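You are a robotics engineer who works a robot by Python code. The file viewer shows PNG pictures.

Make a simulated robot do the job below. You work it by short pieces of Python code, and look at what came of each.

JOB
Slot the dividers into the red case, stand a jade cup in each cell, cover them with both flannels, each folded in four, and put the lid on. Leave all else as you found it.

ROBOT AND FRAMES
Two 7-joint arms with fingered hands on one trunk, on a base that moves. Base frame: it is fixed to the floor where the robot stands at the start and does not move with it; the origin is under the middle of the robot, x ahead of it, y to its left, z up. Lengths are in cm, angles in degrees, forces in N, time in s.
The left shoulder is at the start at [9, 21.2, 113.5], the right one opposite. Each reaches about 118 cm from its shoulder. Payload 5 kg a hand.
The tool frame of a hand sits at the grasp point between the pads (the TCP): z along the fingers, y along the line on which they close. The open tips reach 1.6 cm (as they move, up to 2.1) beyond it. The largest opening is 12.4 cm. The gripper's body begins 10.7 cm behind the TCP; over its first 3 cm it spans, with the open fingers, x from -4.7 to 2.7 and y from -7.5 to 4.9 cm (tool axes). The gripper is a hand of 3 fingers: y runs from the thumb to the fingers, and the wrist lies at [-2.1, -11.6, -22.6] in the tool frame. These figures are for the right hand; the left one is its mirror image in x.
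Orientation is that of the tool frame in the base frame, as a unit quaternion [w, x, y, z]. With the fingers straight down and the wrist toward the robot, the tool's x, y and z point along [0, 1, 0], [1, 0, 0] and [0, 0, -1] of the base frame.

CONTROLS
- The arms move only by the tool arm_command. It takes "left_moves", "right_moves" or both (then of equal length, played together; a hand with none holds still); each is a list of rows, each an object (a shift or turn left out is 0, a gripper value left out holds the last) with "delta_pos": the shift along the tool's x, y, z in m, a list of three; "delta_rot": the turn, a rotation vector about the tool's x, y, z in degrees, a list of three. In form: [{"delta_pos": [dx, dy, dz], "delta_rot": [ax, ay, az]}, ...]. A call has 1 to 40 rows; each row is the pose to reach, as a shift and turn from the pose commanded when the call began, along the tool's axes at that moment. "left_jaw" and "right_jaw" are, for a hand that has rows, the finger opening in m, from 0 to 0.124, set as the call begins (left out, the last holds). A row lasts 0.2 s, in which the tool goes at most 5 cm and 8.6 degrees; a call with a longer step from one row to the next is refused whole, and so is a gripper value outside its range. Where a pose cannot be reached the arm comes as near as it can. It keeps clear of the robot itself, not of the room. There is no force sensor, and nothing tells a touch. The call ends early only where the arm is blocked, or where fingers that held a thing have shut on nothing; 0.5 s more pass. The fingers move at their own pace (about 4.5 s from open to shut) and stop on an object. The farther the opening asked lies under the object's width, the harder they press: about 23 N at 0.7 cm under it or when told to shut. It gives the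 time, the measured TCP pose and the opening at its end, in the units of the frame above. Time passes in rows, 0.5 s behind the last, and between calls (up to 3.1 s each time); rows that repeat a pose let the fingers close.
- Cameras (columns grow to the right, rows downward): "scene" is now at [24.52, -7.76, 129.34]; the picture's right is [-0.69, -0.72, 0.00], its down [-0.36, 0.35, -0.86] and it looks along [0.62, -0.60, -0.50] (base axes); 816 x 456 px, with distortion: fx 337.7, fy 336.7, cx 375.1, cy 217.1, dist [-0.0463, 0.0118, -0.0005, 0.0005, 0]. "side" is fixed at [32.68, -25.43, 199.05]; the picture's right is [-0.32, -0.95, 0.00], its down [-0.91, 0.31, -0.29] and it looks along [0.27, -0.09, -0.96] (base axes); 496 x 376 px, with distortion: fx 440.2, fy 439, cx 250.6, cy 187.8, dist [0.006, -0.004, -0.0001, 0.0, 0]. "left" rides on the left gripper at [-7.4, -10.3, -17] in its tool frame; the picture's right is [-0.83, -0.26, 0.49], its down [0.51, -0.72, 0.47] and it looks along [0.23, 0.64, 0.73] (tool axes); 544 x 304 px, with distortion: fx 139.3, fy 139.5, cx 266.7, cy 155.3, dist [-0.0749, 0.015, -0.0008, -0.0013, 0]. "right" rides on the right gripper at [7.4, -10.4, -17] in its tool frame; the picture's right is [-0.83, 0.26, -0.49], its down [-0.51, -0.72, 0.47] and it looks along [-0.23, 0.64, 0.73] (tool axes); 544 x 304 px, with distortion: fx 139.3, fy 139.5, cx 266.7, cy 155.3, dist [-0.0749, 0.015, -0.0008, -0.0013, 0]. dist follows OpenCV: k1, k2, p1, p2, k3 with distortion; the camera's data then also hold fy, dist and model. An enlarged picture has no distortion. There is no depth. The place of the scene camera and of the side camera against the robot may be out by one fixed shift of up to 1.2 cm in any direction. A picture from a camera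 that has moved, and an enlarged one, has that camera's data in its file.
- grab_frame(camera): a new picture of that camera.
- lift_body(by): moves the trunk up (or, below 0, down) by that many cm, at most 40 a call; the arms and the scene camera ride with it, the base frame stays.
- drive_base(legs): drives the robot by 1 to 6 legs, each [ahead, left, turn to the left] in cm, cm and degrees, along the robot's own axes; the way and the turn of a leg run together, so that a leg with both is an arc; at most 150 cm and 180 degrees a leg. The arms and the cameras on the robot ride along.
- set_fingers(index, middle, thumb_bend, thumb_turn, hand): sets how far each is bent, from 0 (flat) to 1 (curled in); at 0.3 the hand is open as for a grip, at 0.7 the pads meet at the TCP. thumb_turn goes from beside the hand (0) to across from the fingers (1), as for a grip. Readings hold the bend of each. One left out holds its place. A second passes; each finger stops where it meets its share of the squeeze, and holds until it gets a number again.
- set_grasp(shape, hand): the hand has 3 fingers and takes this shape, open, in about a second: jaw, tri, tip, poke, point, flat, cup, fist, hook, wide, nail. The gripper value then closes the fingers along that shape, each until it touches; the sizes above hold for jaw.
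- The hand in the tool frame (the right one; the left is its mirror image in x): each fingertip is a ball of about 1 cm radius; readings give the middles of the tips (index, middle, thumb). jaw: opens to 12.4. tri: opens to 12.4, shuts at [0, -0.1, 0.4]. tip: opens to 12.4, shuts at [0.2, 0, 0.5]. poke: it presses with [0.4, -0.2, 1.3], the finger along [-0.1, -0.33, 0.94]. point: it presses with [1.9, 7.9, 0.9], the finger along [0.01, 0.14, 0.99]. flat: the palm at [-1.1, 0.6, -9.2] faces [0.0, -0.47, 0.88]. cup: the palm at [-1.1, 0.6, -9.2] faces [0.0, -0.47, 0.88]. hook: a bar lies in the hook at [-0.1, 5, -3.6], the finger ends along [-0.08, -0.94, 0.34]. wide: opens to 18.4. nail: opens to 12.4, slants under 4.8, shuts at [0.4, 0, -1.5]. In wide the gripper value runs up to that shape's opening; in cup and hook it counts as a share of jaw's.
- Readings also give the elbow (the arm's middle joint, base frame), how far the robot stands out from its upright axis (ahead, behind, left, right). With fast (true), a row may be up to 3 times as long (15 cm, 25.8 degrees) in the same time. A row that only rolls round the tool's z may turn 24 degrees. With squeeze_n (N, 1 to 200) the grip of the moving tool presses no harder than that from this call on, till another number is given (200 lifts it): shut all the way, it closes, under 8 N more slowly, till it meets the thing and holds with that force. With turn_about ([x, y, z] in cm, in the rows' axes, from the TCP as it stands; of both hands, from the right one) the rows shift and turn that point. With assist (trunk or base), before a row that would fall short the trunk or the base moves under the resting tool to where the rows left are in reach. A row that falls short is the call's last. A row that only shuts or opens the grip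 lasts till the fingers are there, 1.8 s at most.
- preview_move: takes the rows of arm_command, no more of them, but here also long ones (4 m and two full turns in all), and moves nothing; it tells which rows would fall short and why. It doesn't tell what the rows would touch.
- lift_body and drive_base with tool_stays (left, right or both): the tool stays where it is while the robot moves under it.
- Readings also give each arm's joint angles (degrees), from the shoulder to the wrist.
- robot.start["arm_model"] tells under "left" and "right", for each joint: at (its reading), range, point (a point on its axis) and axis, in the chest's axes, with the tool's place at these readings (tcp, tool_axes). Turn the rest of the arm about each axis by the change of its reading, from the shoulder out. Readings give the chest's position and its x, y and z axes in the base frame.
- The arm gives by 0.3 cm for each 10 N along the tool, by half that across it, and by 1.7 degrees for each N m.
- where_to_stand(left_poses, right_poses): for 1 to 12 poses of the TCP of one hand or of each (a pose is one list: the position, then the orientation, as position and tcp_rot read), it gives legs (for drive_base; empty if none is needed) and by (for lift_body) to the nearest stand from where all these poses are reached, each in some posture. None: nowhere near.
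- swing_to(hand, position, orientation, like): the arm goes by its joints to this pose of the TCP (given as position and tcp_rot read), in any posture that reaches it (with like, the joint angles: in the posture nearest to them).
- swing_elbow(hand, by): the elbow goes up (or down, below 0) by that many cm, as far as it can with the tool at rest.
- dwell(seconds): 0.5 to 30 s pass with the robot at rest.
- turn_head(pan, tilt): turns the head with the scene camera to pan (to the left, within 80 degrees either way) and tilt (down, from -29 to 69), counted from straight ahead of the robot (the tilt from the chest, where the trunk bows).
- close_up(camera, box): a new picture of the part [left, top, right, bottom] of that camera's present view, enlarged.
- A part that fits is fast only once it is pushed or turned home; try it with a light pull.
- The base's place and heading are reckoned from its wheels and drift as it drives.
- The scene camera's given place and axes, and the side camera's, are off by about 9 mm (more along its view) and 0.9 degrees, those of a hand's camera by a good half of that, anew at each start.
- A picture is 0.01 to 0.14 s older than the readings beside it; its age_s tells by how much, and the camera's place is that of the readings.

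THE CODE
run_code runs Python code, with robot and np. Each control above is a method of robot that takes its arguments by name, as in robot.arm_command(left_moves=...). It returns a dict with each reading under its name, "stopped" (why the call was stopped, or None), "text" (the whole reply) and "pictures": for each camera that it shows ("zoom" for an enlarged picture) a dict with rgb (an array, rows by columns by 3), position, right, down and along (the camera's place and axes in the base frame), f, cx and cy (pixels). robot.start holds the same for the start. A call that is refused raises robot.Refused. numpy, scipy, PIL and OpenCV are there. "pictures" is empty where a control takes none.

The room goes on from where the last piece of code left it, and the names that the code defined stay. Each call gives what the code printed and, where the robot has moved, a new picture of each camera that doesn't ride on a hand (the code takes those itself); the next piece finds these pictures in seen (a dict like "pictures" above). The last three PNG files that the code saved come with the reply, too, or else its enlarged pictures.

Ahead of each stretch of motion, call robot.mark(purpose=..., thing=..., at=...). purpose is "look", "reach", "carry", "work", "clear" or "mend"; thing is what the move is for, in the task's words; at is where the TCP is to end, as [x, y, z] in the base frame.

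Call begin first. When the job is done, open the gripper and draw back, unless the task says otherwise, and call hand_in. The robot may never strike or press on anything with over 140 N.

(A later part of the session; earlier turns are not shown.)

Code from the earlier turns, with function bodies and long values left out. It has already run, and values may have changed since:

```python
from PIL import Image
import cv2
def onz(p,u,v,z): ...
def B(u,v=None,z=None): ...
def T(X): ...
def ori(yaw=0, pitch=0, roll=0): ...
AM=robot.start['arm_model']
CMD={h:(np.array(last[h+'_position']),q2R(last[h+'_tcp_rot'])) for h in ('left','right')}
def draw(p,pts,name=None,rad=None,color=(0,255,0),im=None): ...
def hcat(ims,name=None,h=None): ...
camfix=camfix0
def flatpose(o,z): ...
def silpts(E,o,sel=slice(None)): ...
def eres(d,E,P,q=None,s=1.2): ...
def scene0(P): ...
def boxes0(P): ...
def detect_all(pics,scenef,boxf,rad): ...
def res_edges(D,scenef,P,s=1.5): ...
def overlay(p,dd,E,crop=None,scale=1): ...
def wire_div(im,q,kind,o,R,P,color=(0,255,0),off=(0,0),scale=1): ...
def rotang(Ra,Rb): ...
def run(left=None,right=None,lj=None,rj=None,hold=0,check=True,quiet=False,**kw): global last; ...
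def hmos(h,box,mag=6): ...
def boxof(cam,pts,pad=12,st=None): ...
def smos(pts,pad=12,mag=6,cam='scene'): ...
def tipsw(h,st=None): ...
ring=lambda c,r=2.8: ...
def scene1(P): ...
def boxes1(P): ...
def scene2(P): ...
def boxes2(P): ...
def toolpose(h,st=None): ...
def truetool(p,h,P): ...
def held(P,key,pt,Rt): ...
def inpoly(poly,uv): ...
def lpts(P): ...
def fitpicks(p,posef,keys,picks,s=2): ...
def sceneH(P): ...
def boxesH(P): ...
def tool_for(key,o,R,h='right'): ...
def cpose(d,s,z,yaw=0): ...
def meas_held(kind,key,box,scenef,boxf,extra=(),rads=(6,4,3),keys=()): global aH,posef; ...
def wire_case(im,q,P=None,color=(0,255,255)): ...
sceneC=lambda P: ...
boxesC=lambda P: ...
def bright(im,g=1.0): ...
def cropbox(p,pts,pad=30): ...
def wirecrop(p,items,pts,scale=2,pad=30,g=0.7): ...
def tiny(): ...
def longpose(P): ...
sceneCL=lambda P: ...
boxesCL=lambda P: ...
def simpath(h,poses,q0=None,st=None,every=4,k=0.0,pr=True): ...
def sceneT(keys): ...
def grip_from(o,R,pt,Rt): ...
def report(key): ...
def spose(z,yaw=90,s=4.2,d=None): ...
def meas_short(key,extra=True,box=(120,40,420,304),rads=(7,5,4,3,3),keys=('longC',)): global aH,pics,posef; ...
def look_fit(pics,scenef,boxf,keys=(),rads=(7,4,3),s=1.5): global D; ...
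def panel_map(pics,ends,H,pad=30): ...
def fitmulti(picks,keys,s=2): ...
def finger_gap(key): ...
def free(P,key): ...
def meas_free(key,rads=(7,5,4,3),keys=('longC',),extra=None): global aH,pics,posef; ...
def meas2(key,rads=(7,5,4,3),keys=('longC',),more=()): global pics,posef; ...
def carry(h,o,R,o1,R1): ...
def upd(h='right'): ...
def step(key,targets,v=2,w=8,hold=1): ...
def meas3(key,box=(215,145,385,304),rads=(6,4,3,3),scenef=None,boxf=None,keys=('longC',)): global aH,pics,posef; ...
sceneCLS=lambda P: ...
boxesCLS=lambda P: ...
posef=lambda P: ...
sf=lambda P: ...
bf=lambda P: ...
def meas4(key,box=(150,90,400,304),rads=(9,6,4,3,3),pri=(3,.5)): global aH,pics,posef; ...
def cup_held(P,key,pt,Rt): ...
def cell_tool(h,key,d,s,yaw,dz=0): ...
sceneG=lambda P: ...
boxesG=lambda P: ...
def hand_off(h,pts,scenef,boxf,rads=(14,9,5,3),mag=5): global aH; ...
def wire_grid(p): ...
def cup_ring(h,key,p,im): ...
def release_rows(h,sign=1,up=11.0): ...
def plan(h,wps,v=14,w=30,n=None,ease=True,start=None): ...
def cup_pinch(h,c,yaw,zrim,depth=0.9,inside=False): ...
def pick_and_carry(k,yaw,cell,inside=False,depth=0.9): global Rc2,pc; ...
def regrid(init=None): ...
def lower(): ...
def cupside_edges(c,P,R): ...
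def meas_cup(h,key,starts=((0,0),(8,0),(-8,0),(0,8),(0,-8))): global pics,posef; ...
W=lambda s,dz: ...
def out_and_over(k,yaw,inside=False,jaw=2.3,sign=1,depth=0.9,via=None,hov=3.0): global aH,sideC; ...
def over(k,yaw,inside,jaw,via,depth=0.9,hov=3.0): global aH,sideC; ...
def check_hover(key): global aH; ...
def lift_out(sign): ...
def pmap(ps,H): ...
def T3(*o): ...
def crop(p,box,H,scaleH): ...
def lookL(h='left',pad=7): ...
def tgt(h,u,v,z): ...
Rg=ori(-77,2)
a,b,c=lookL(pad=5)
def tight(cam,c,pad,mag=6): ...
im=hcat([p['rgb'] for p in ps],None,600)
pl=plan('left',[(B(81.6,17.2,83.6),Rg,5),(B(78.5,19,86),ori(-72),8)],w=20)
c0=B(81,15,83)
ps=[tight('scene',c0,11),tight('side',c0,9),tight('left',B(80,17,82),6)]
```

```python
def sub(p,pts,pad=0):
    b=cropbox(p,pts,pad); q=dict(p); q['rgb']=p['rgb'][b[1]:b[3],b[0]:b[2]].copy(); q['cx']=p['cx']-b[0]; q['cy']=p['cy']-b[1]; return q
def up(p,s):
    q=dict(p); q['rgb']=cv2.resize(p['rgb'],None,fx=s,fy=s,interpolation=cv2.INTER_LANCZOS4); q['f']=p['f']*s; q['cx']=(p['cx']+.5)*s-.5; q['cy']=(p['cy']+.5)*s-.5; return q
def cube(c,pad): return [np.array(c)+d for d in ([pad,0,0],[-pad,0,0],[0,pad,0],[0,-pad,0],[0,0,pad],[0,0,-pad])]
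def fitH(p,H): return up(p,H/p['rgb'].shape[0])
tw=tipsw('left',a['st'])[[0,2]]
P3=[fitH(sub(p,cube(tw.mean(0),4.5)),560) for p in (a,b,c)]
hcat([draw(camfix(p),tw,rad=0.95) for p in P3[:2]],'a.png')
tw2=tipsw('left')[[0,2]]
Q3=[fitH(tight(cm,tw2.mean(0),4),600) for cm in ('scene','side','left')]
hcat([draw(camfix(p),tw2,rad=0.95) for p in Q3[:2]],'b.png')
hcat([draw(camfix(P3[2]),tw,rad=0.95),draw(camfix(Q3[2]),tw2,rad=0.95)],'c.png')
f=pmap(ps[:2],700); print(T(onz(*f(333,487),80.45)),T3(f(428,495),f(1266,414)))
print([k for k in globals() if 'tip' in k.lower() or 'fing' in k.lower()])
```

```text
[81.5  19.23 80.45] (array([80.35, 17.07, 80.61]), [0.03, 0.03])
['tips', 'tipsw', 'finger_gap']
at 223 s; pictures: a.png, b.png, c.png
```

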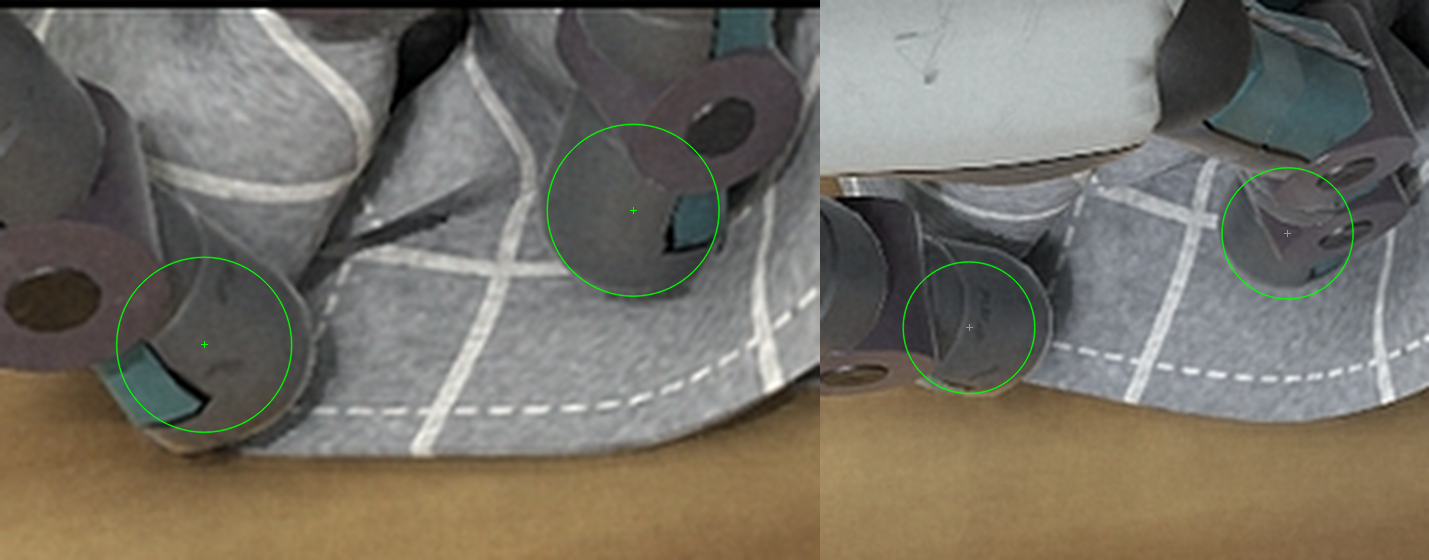

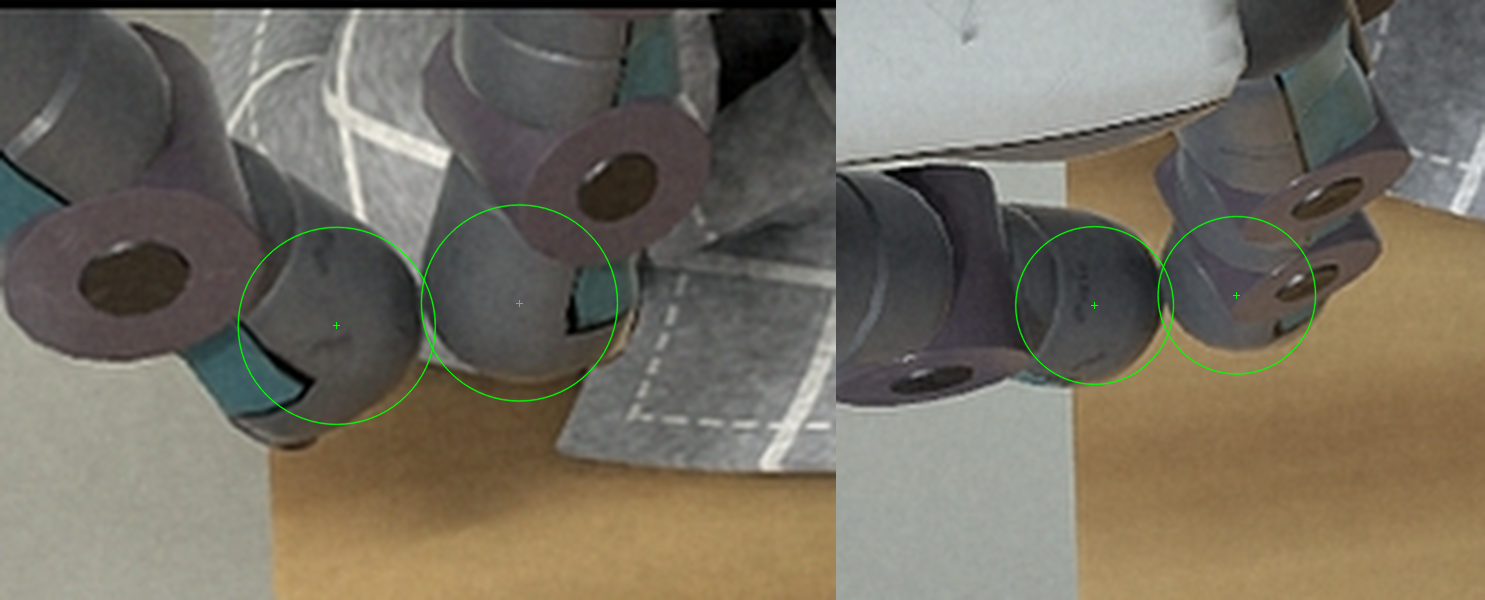

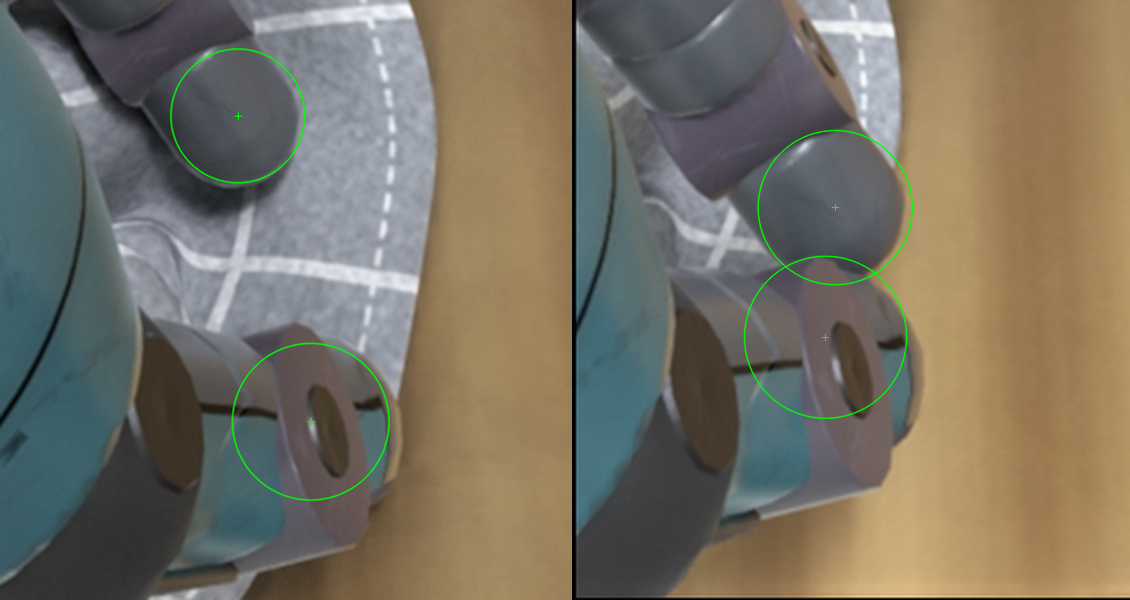

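```python
print(AM['left']['range'])
Rg=ori(-90,-1.5)
o=simpath('left',plan('left',[(tgt('left',81.4,16.6,83.5),Rg),(tgt('left',81.4,16.6,82.1),Rg),(tgt('left',81.4,14.6,82.1),Rg)],v=6,w=20),every=2)
print(T(o[-1][1]).round(1))
f=pmap(ps[:2],700)
print(T3(f(594,470),f(1425,420)),T3(f(574,350),f(1408,302)),T3(f(462,412),f(1297,305)))
```

```text
[[-66.0, 170.0], [-23.0, 147.0], [-147.0, 147.0], [2.0, 144.0], [-164.0, 164.0], [-115.0, 115.0], [-172.0, 172.0]]
   1 [79. 18. 86.] [ 85  24 -60  55  90 -67 -56] m 47 e 0.0 elb [ 37.  46. 111.] wr [ 79.  30. 108.]
   3 [81. 17. 85.] [ 88  18 -60  42  92 -71 -69] m 40 e 0.0 elb [ 39.  41. 112.] wr [ 82.  29. 108.]
   5 [82. 17. 83.] [ 90  12 -60  29  94 -76 -82] m 27 e 0.0 elb [ 41.  36. 113.] wr [ 84.  28. 106.]
   7 [82. 16. 82.] [ 90  11 -60  27  94 -75 -84] m 25 e 0.0 elb [ 41.  35. 113.] wr [ 84.  27. 105.]
   9 [82. 15. 82.] [ 90  10 -60  26  94 -75 -83] m 24 e 0.0 elb [ 41.  34. 113.] wr [ 84.  26. 105.]
[[ -4.1  21.5 129.5]
 [ -3.9  29.9 129.5]
 [  9.3  32.  124.2]
 [ 41.1  33.8 113.4]
 [ 55.1  33.3 109.4]
 [ 83.8  25.8 104.9]
 [ 83.8  22.6 100.4]]
(array([79.58, 13.25, 81.02]), [0.01, 0.01]) (array([81.9 , 13.08, 82.75]), [0.03, 0.03]) (array([82.91, 16.14, 80.72]), [0.03, 0.03])
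at 223 s; pictures: none, as the robot has not moved
```

```python
robot.mark(purpose='mend',thing='grey flannel',at=[float(x) for x in B(81.5,16.5,82)])
Rg=ori(-88,-1.5)
pl=plan('left',[(tgt('left',81.2,16.7,84.0),Rg,5),(tgt('left',81.5,16.45,82.04),Rg,2.5)],w=22)
r=run(left=pl,lj=3.4,squeeze_n=200)
tw=tipsw('left')[[0,2]];print(T(tw))
Q3=[fitH(tight(cm,tw.mean(0),5),600) for cm in ('scene','side','left')]
hcat([p['rgb'] for p in Q3[:2]],'a.png');hcat([Q3[2]['rgb']],'b.png')
```

```text
t 225.8 None
left T [81.85 16.61 82.3 ] err [ 0.05 -0.04  0.3 ] 0.3 open 3.52 q [ 89  12 -59  28  93 -74 -81] elb [ 41.  36. 113.]
  tips [[-0.17, 2.59, 0.55], [1.16, -0.45, -5.69], [0.0, -2.68, 0.29]] [0.59, 0.93, 0.58, 1.0]
[[81.47 13.83 81.73]
 [81.46 19.09 82.11]]
at 226 s; pictures: scene, side, a.png, b.png
```

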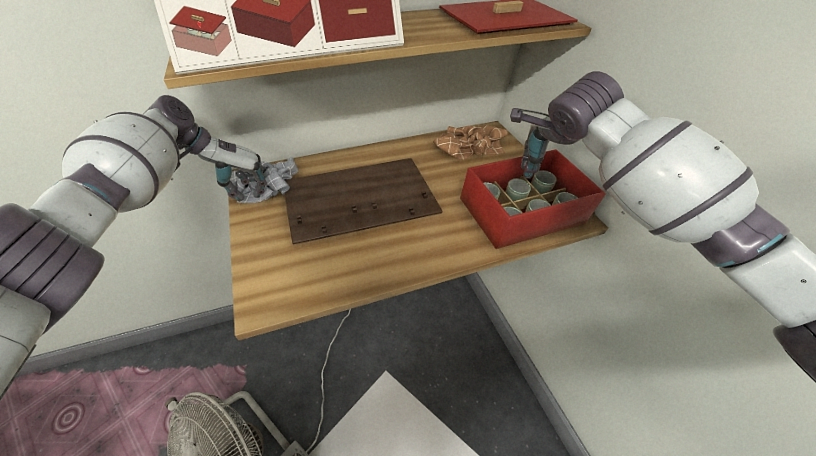

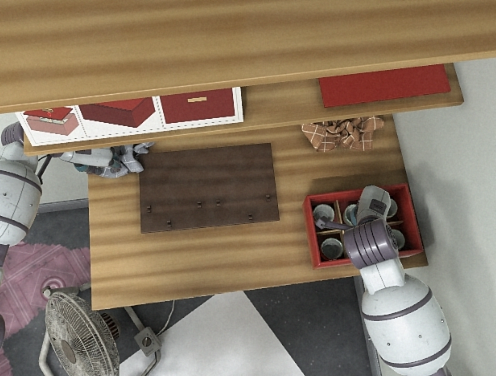

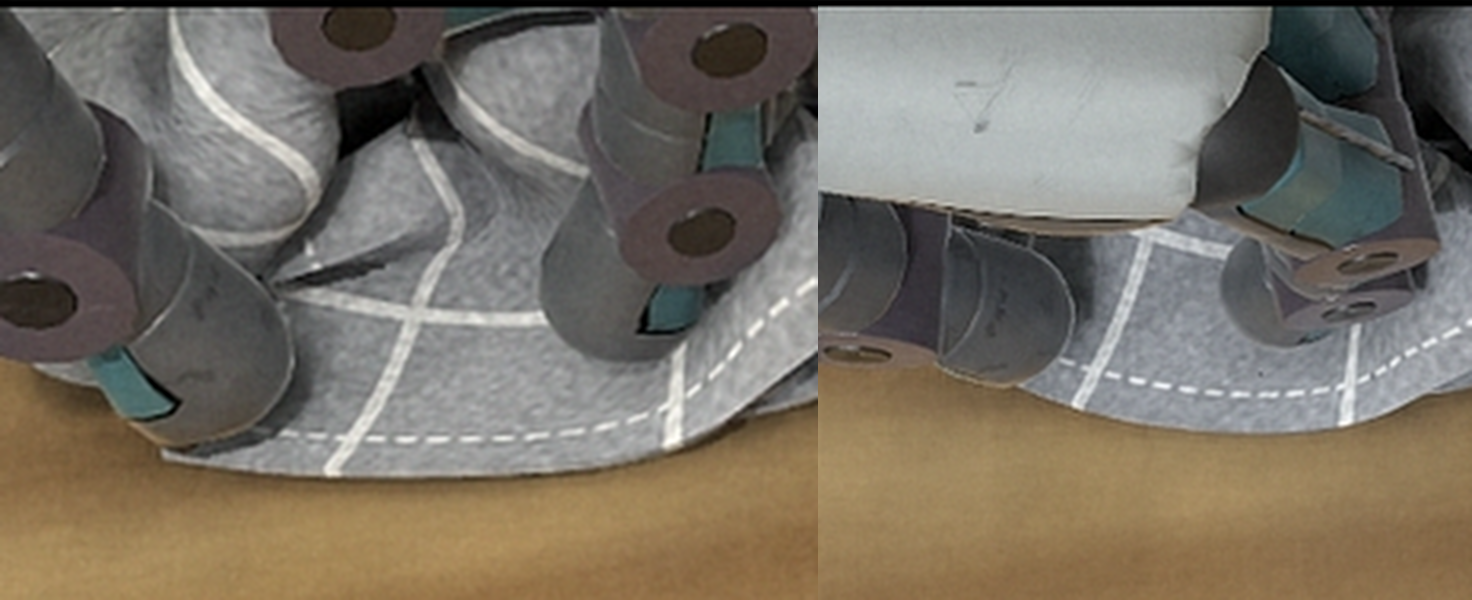

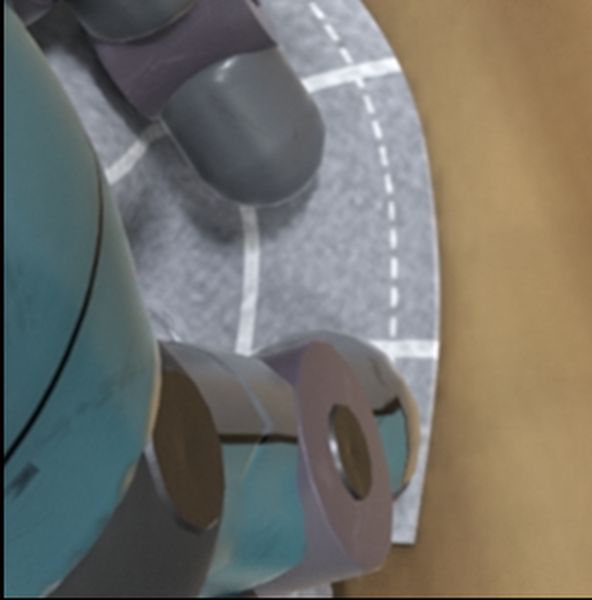

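```python
Rg=ori(-88,0.8); p0=CMD['left'][0]+[0,0,-0.03]
r=run(left=[(p0,Rg)])
ydir=Rg[:,1].copy(); ydir[2]=0
rows=[(p0+ydir*s,Rg) for s in (0.5,0.9,1.2,1.4,1.5,1.5,1.5,1.5,1.5)]
r=run(left=rows,lj=0)
tw=tipsw('left')[[0,2]];print(T(tw))
Q3=[fitH(tight(cm,tw.mean(0),5),600) for cm in ('scene','side','left')]
hcat([p['rgb'] for p in Q3[:2]],'a.png');hcat([Q3[2]['rgb']],'b.png')
```

```text
t 226.8 None
left T [81.89 16.75 82.17] err [0.08 0.1  0.2 ] 0.2 open 3.71 q [ 89  12 -58  27  94 -74 -83] elb [ 41.  36. 113.]
  tips [[-0.11, 2.98, 0.49], [1.31, -0.4, -5.74], [0.01, -2.82, 0.29]] [0.56, 0.93, 0.58, 1.0]
t 228.8 None
left T [81.86 15.17 82.14] err [0.01 0.02 0.17] 0.2 open 3.65 q [ 89  10 -57  27  93 -74 -82] elb [ 41.  35. 113.]
  tips [[-0.09, 2.58, 0.5], [1.31, -0.4, -5.74], [0.01, -2.82, 0.29]] [0.58, 0.93, 0.58, 1.0]
[[81.56 12.38 81.72]
 [81.48 17.78 81.84]]
at 229 s; pictures: scene, side, a.png, b.png
```

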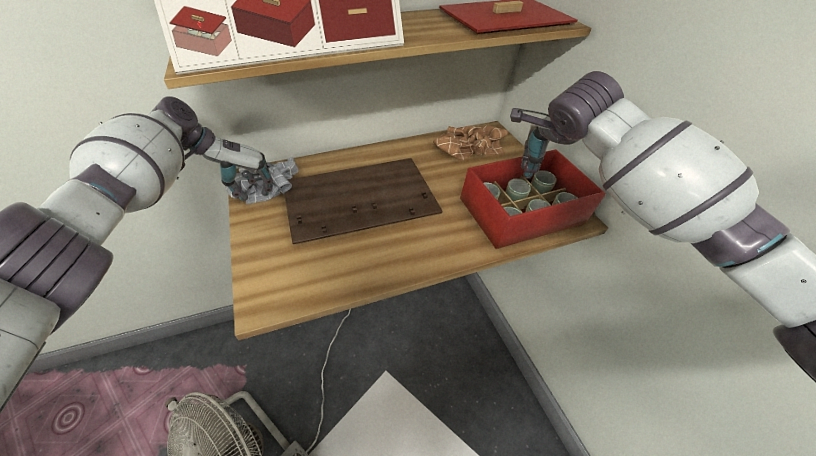

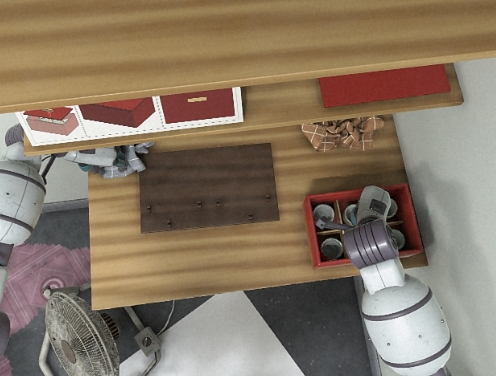

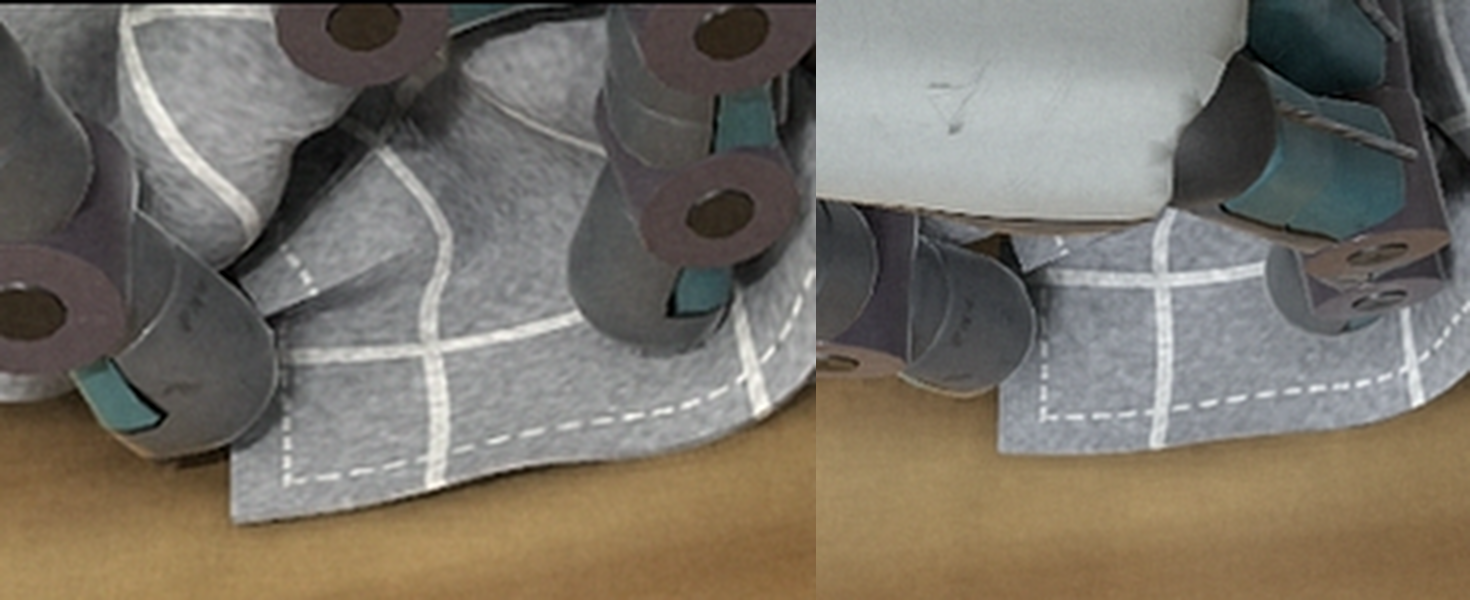

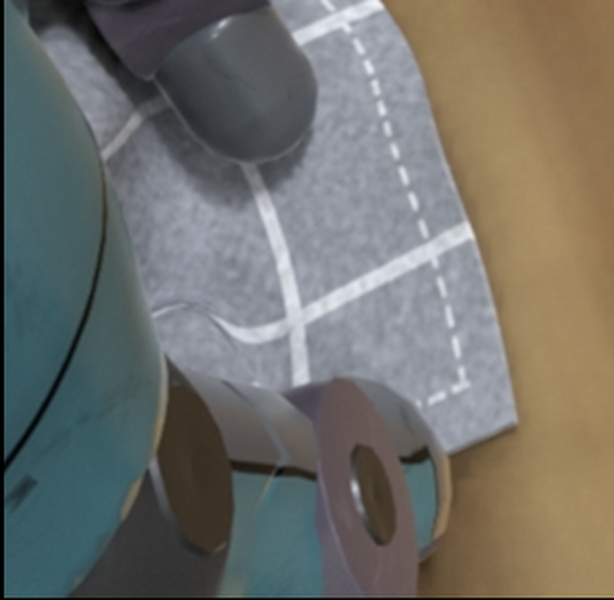

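```python
r=robot.set_fingers(thumb_bend=0.88,hand='left'); last=r
print(r['t'],T(r['left_position']),r['left_opening'],r['left_bend'],r['left_fingertips'],r['left_shape'])
tw=tipsw('left')[[0,2]];print(T(tw))
Q3=[fitH(tight(cm,tw.mean(0),5),600) for cm in ('scene','side','left')]
hcat([p['rgb'] for p in Q3[:2]],'a.png');hcat([Q3[2]['rgb']],'b.png')
```

```text
230.1 [81.87 15.17 82.14] 0.66 [0.56, 0.93, 0.82, 1.0] [[-0.12, 3.0, 0.46], [1.31, -0.4, -5.74], [-0.78, 2.07, -1.29]] fingers
[[81.55 11.96 81.77]
 [80.86 12.9  83.5 ]]
at 230 s; pictures: scene, side, a.png, b.png
```

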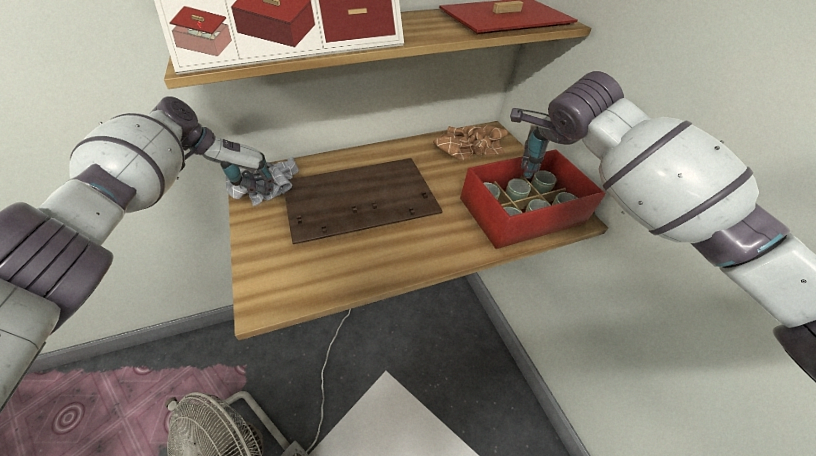

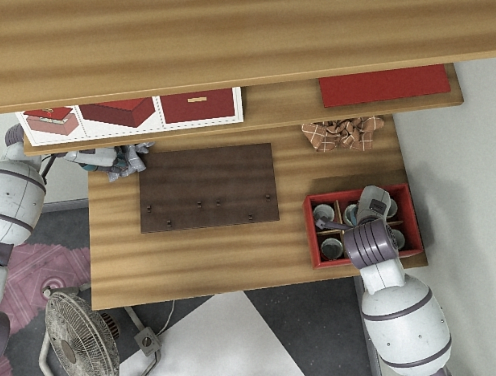

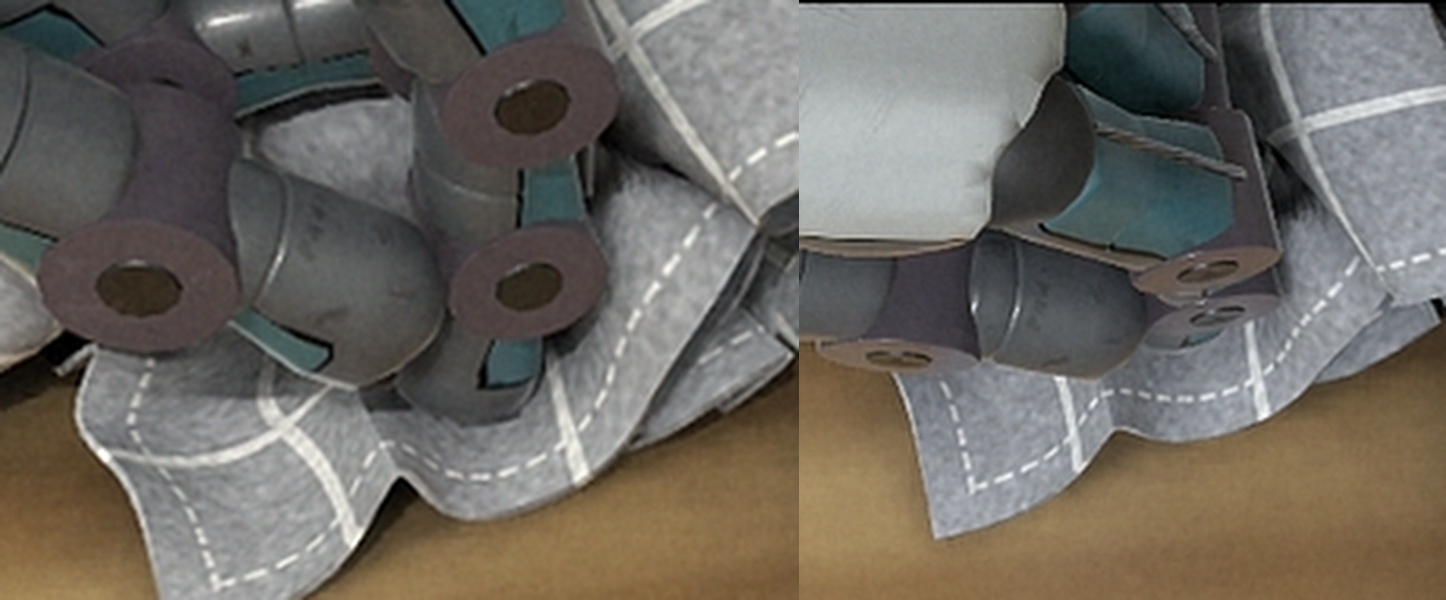

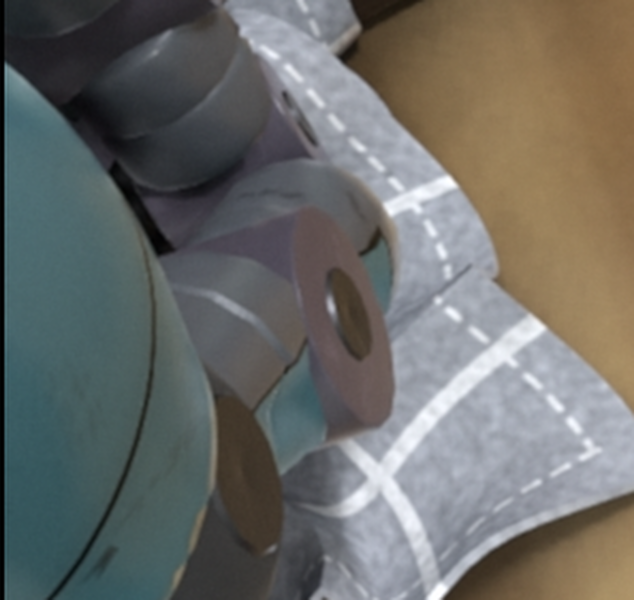

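```python
c0=B(80,14,81.5)
Q3=[fitH(tight(cm,c0,7),760) for cm in ('scene','side','left')]
hcat([p['rgb'] for p in Q3[:2]],'a.png',700);hcat([Q3[2]['rgb']],'b.png')
```

```text
at 230 s; pictures: a.png, b.png
```

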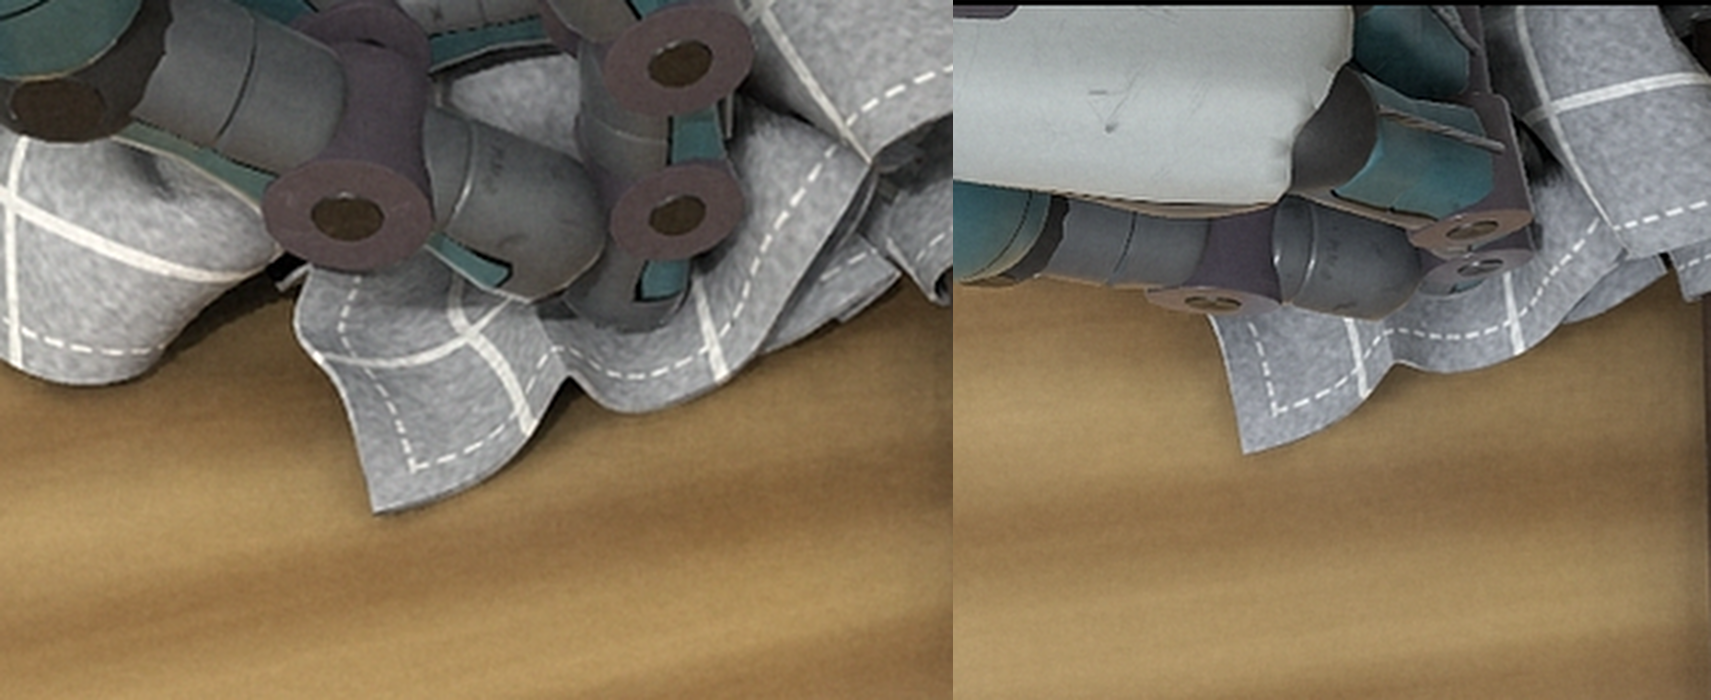

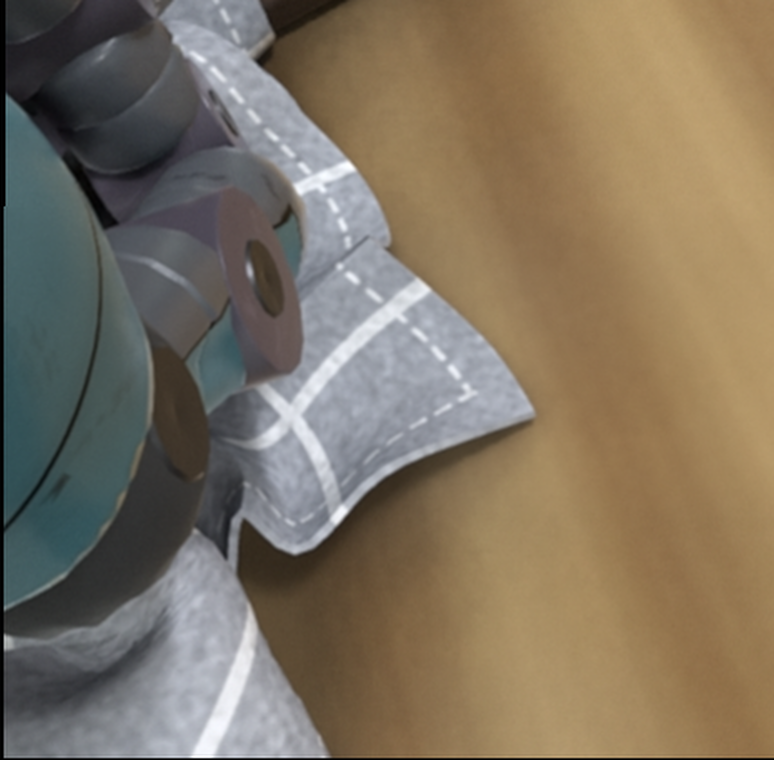

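```python
p0=CMD['left'][0]
pl=plan('left',[(p0+B(-0.8,0.8,3.2),Rg,4)],w=22)
r=run(left=pl)
c0=B(80,14,82.5)
Q3=[fitH(tight(cm,c0,7),760) for cm in ('scene','side','left')]
hcat([p['rgb'] for p in Q3[:2]],'a.png',700);hcat([Q3[2]['rgb']],'b.png')
```

```text
t 232.0 None
left T [81.09 15.94 85.18] err [ 0.03 -0.02  0.01] 0.2 open 0.92 q [ 89  15 -60  37  95 -75 -76] elb [ 40.  39. 113.]
  tips [[-0.09, 3.27, 0.53], [1.27, -0.41, -5.61], [-0.92, 2.3, -1.56]] [0.54, 0.93, 0.87, 1.0]
at 232 s; pictures: scene, side, a.png, b.png
```

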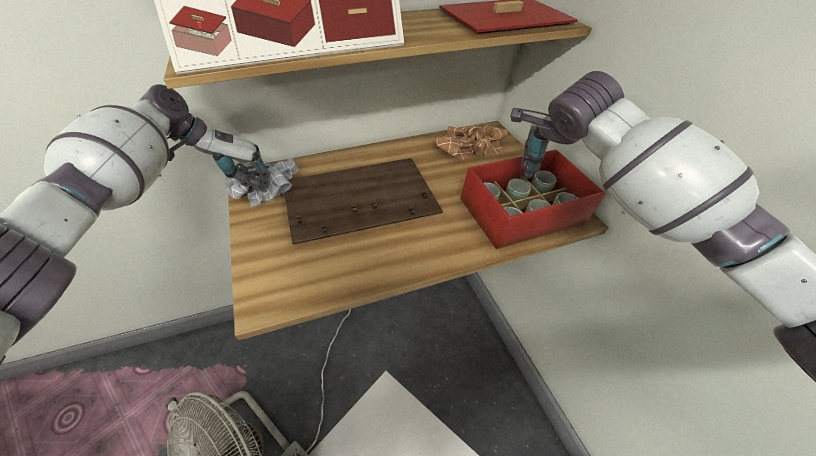

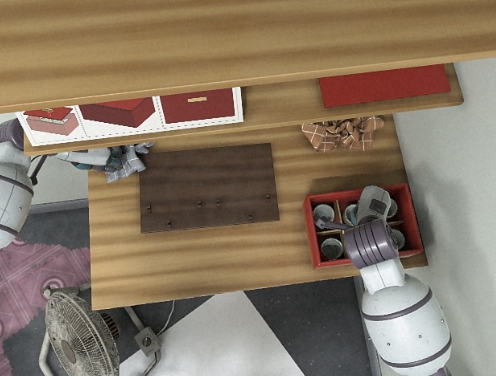

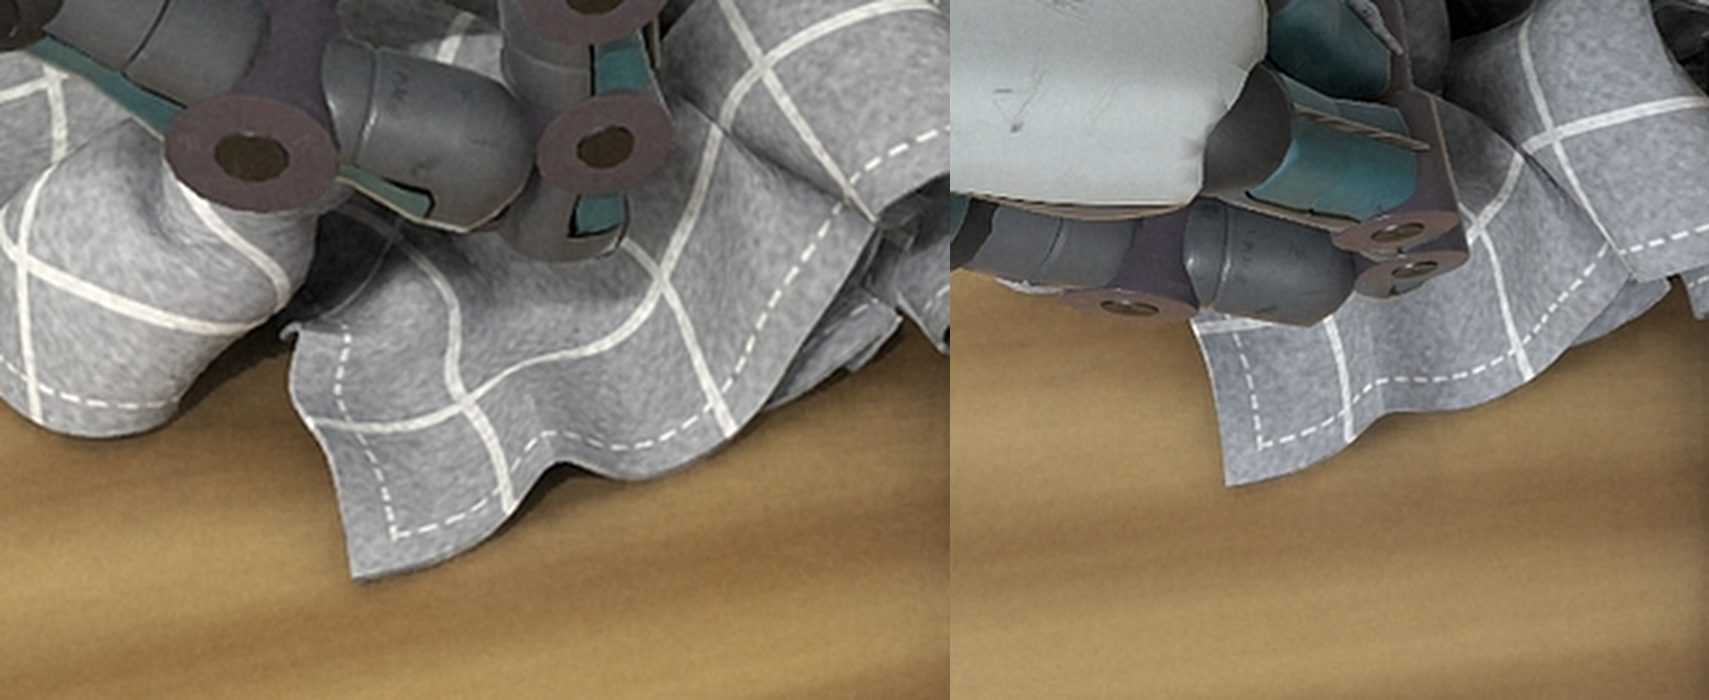

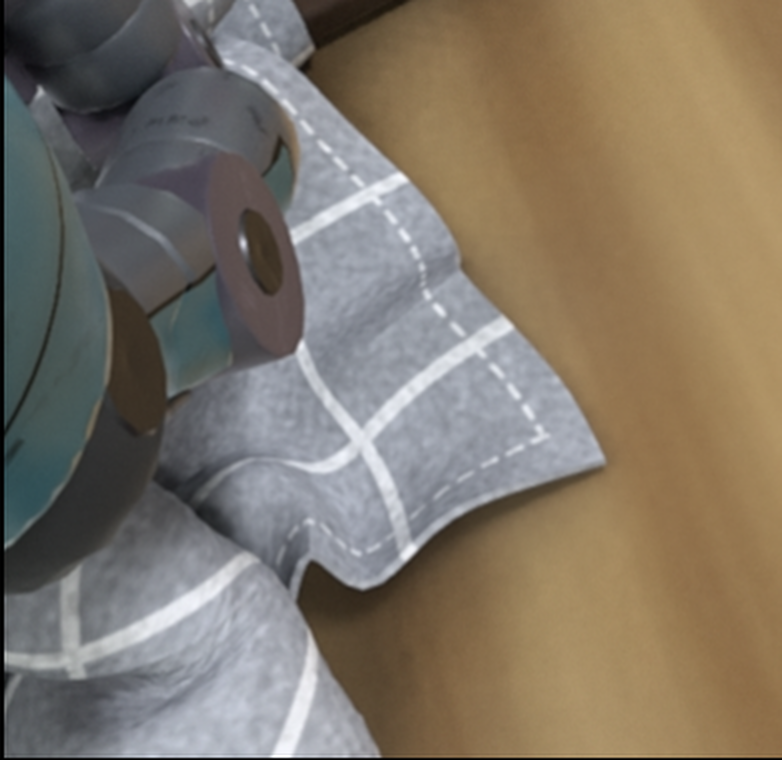

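```python
f=pmap(Q3[:2],700); g=pmap([Q3[2]],760)
for n,o in dict(corner=[f(352,579),f(1226,486),g(604,463)],e1=[f(508,513),f(1349,441),g(512,325)],ridge=[f(558,460),f(1385,411),g(461,268)],e2=[f(731,438),f(1529,378),g(407,178)],x11=[f(465,403),g(361,443)],s1=[f(308,421),f(1196,330),g(408,555)],x12=[f(661,281),f(1480,232)]).items(): print(n,T3(*o))
```

```text
corner (array([78.17, 16.53, 80.79]), [0.01, 0.05, 0.05])
e1 (array([78.64, 14.22, 81.03]), [0.03, 0.07, 0.06])
ridge (array([78.9 , 13.37, 81.62]), [0.03, 0.08, 0.06])
e2 (array([79.45, 10.98, 80.85]), [0.04, 0.1, 0.07])
x11 (array([81.39, 14.69, 80.81]), [0.02, 0.02])
s1 (array([81.  , 16.78, 81.4 ]), [0.03, 0.05, 0.06])
x12 (array([82.14, 11.51, 81.73]), [0.03, 0.03])
at 232 s; pictures: none, as the robot has not moved
```

```python
r=robot.set_fingers(thumb_bend=0.58,index=0.58,hand='left'); last=r
print(r['left_bend'],r['left_fingertips'])
Rg=ori(-80,0.9)
pl=plan('left',[(tgt('left',79.7,13.6,83.4),Rg,4),(tgt('left',79.7,13.55,82.05),Rg,2.5)],w=22)
r=run(left=pl)
tw=tipsw('left')[[0,2]];print(T(tw))
def look3(c0,pad=6,h='left',H=640):
    global Q3
    Q3=[fitH(tight(cm,c0,pad),H) for cm in ('scene','side',h)]
    hcat([p['rgb'] for p in Q3[:2]],'a.png');hcat([Q3[2]['rgb']],'b.png')
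look3(tw.mean(0))
```

```text
[0.57, 0.93, 0.58, 1.0] [[-0.89, 2.99, 0.54], [1.34, -0.34, -5.73], [0.05, -2.96, 0.33]]
t 235.4 None
left T [80.01 13.73 82.16] err [ 0.01 -0.03  0.15] 0.2 open 4.68 q [ 85  17 -60  45  91 -67 -65] elb [ 39.  40. 110.]
  tips [[-0.89, 2.99, 0.54], [1.34, -0.34, -5.73], [0.12, -3.12, 0.49]] [0.57, 0.93, 0.59, 1.0]
[[79.36 10.42 81.7 ]
 [79.29 16.61 81.67]]
at 236 s; pictures: scene, side, a.png, b.png
```

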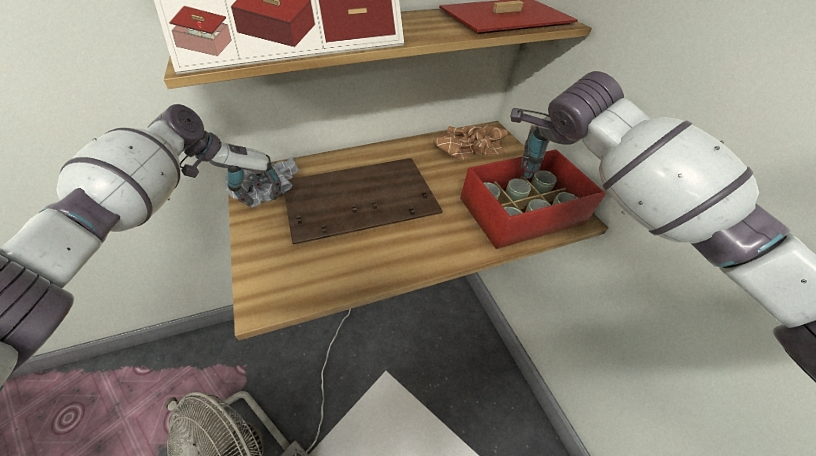

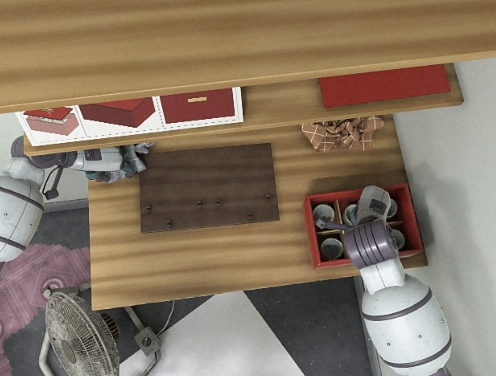

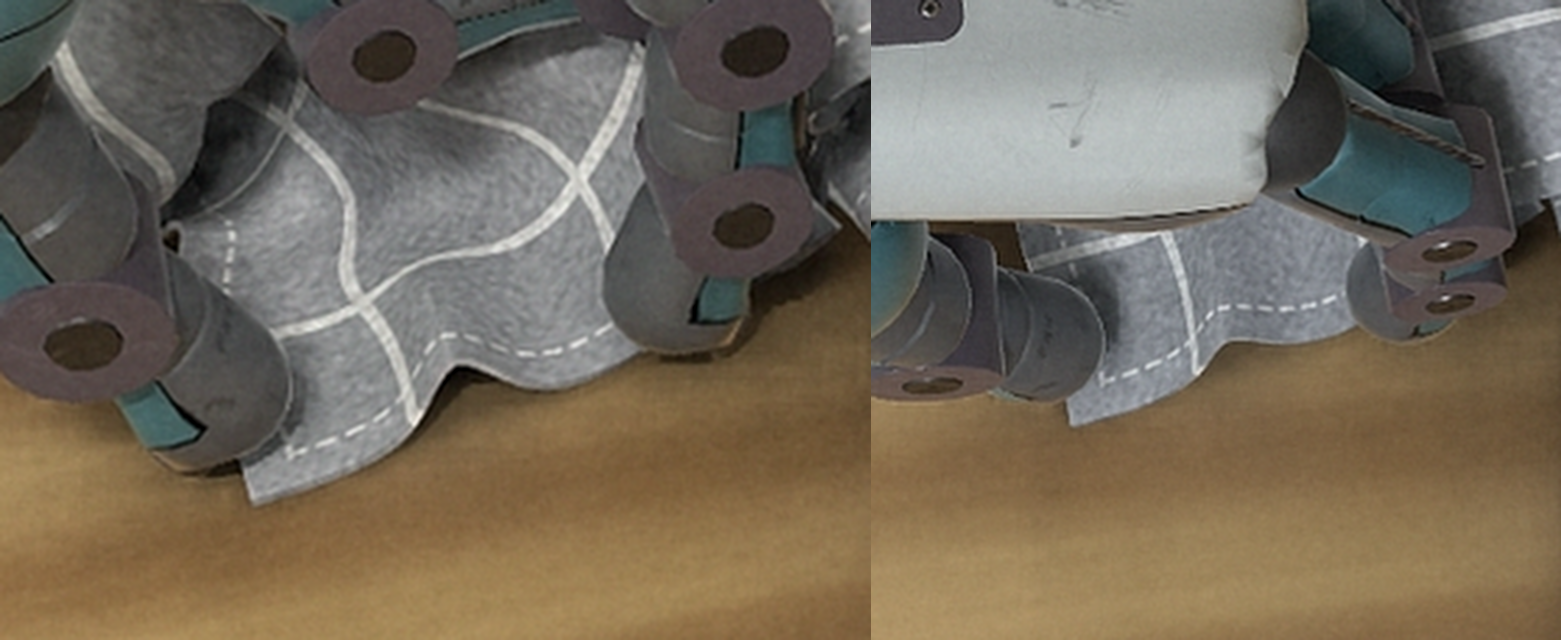

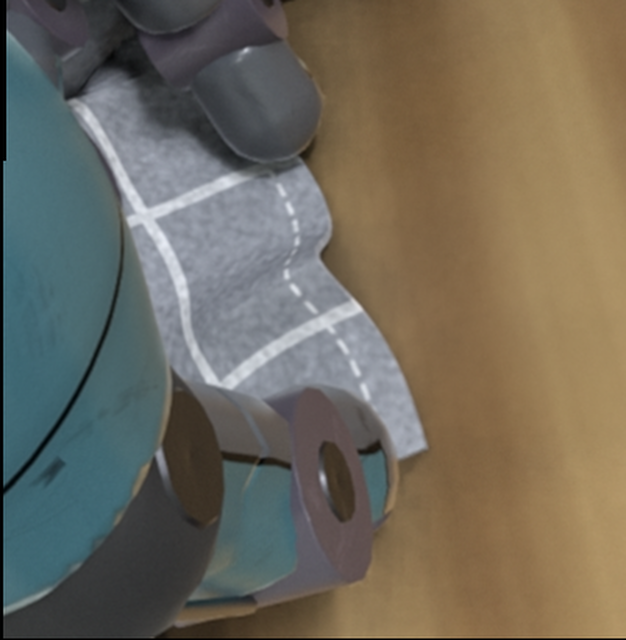

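```python
p0=CMD['left'][0]; d=B(0.95,-0.35,0)
r=run(left=[(p0+[0,0,0.6],Rg),(p0+d*0.5+[0,0,0.75],Rg),(p0+d+[0,0,0.6],Rg),(p0+d+[0,0,0.2],Rg),(p0+d+[0,0,-0.03],Rg)])
r=robot.set_fingers(thumb_bend=0.69,hand='left'); last=r
print(r['t'],T(r['left_position']),r['left_opening'],r['left_bend'],r['left_fingertips'])
tw=tipsw('left')[[0,2]];print(T(tw))
look3(B(80.5,13.2,81.6))
```

```text
t 237.1 None
left T [80.96 13.33 82.27] err [ 0.   -0.07  0.29] 0.2 open 4.63 q [ 86  16 -59  41  91 -67 -67] elb [ 39.  39. 110.]
  tips [[-0.89, 2.99, 0.54], [1.34, -0.34, -5.73], [0.0, -3.12, 0.38]] [0.57, 0.93, 0.58, 1.0]
237.9 [80.96 13.33 82.27] 2.86 [0.57, 0.93, 0.69, 1.0] [[-0.89, 2.99, 0.54], [1.34, -0.34, -5.73], [-0.14, -1.3, 0.43]]
[[80.3  10.02 81.82]
 [80.29 14.38 81.85]]
at 238 s; pictures: scene, side, a.png, b.png
```

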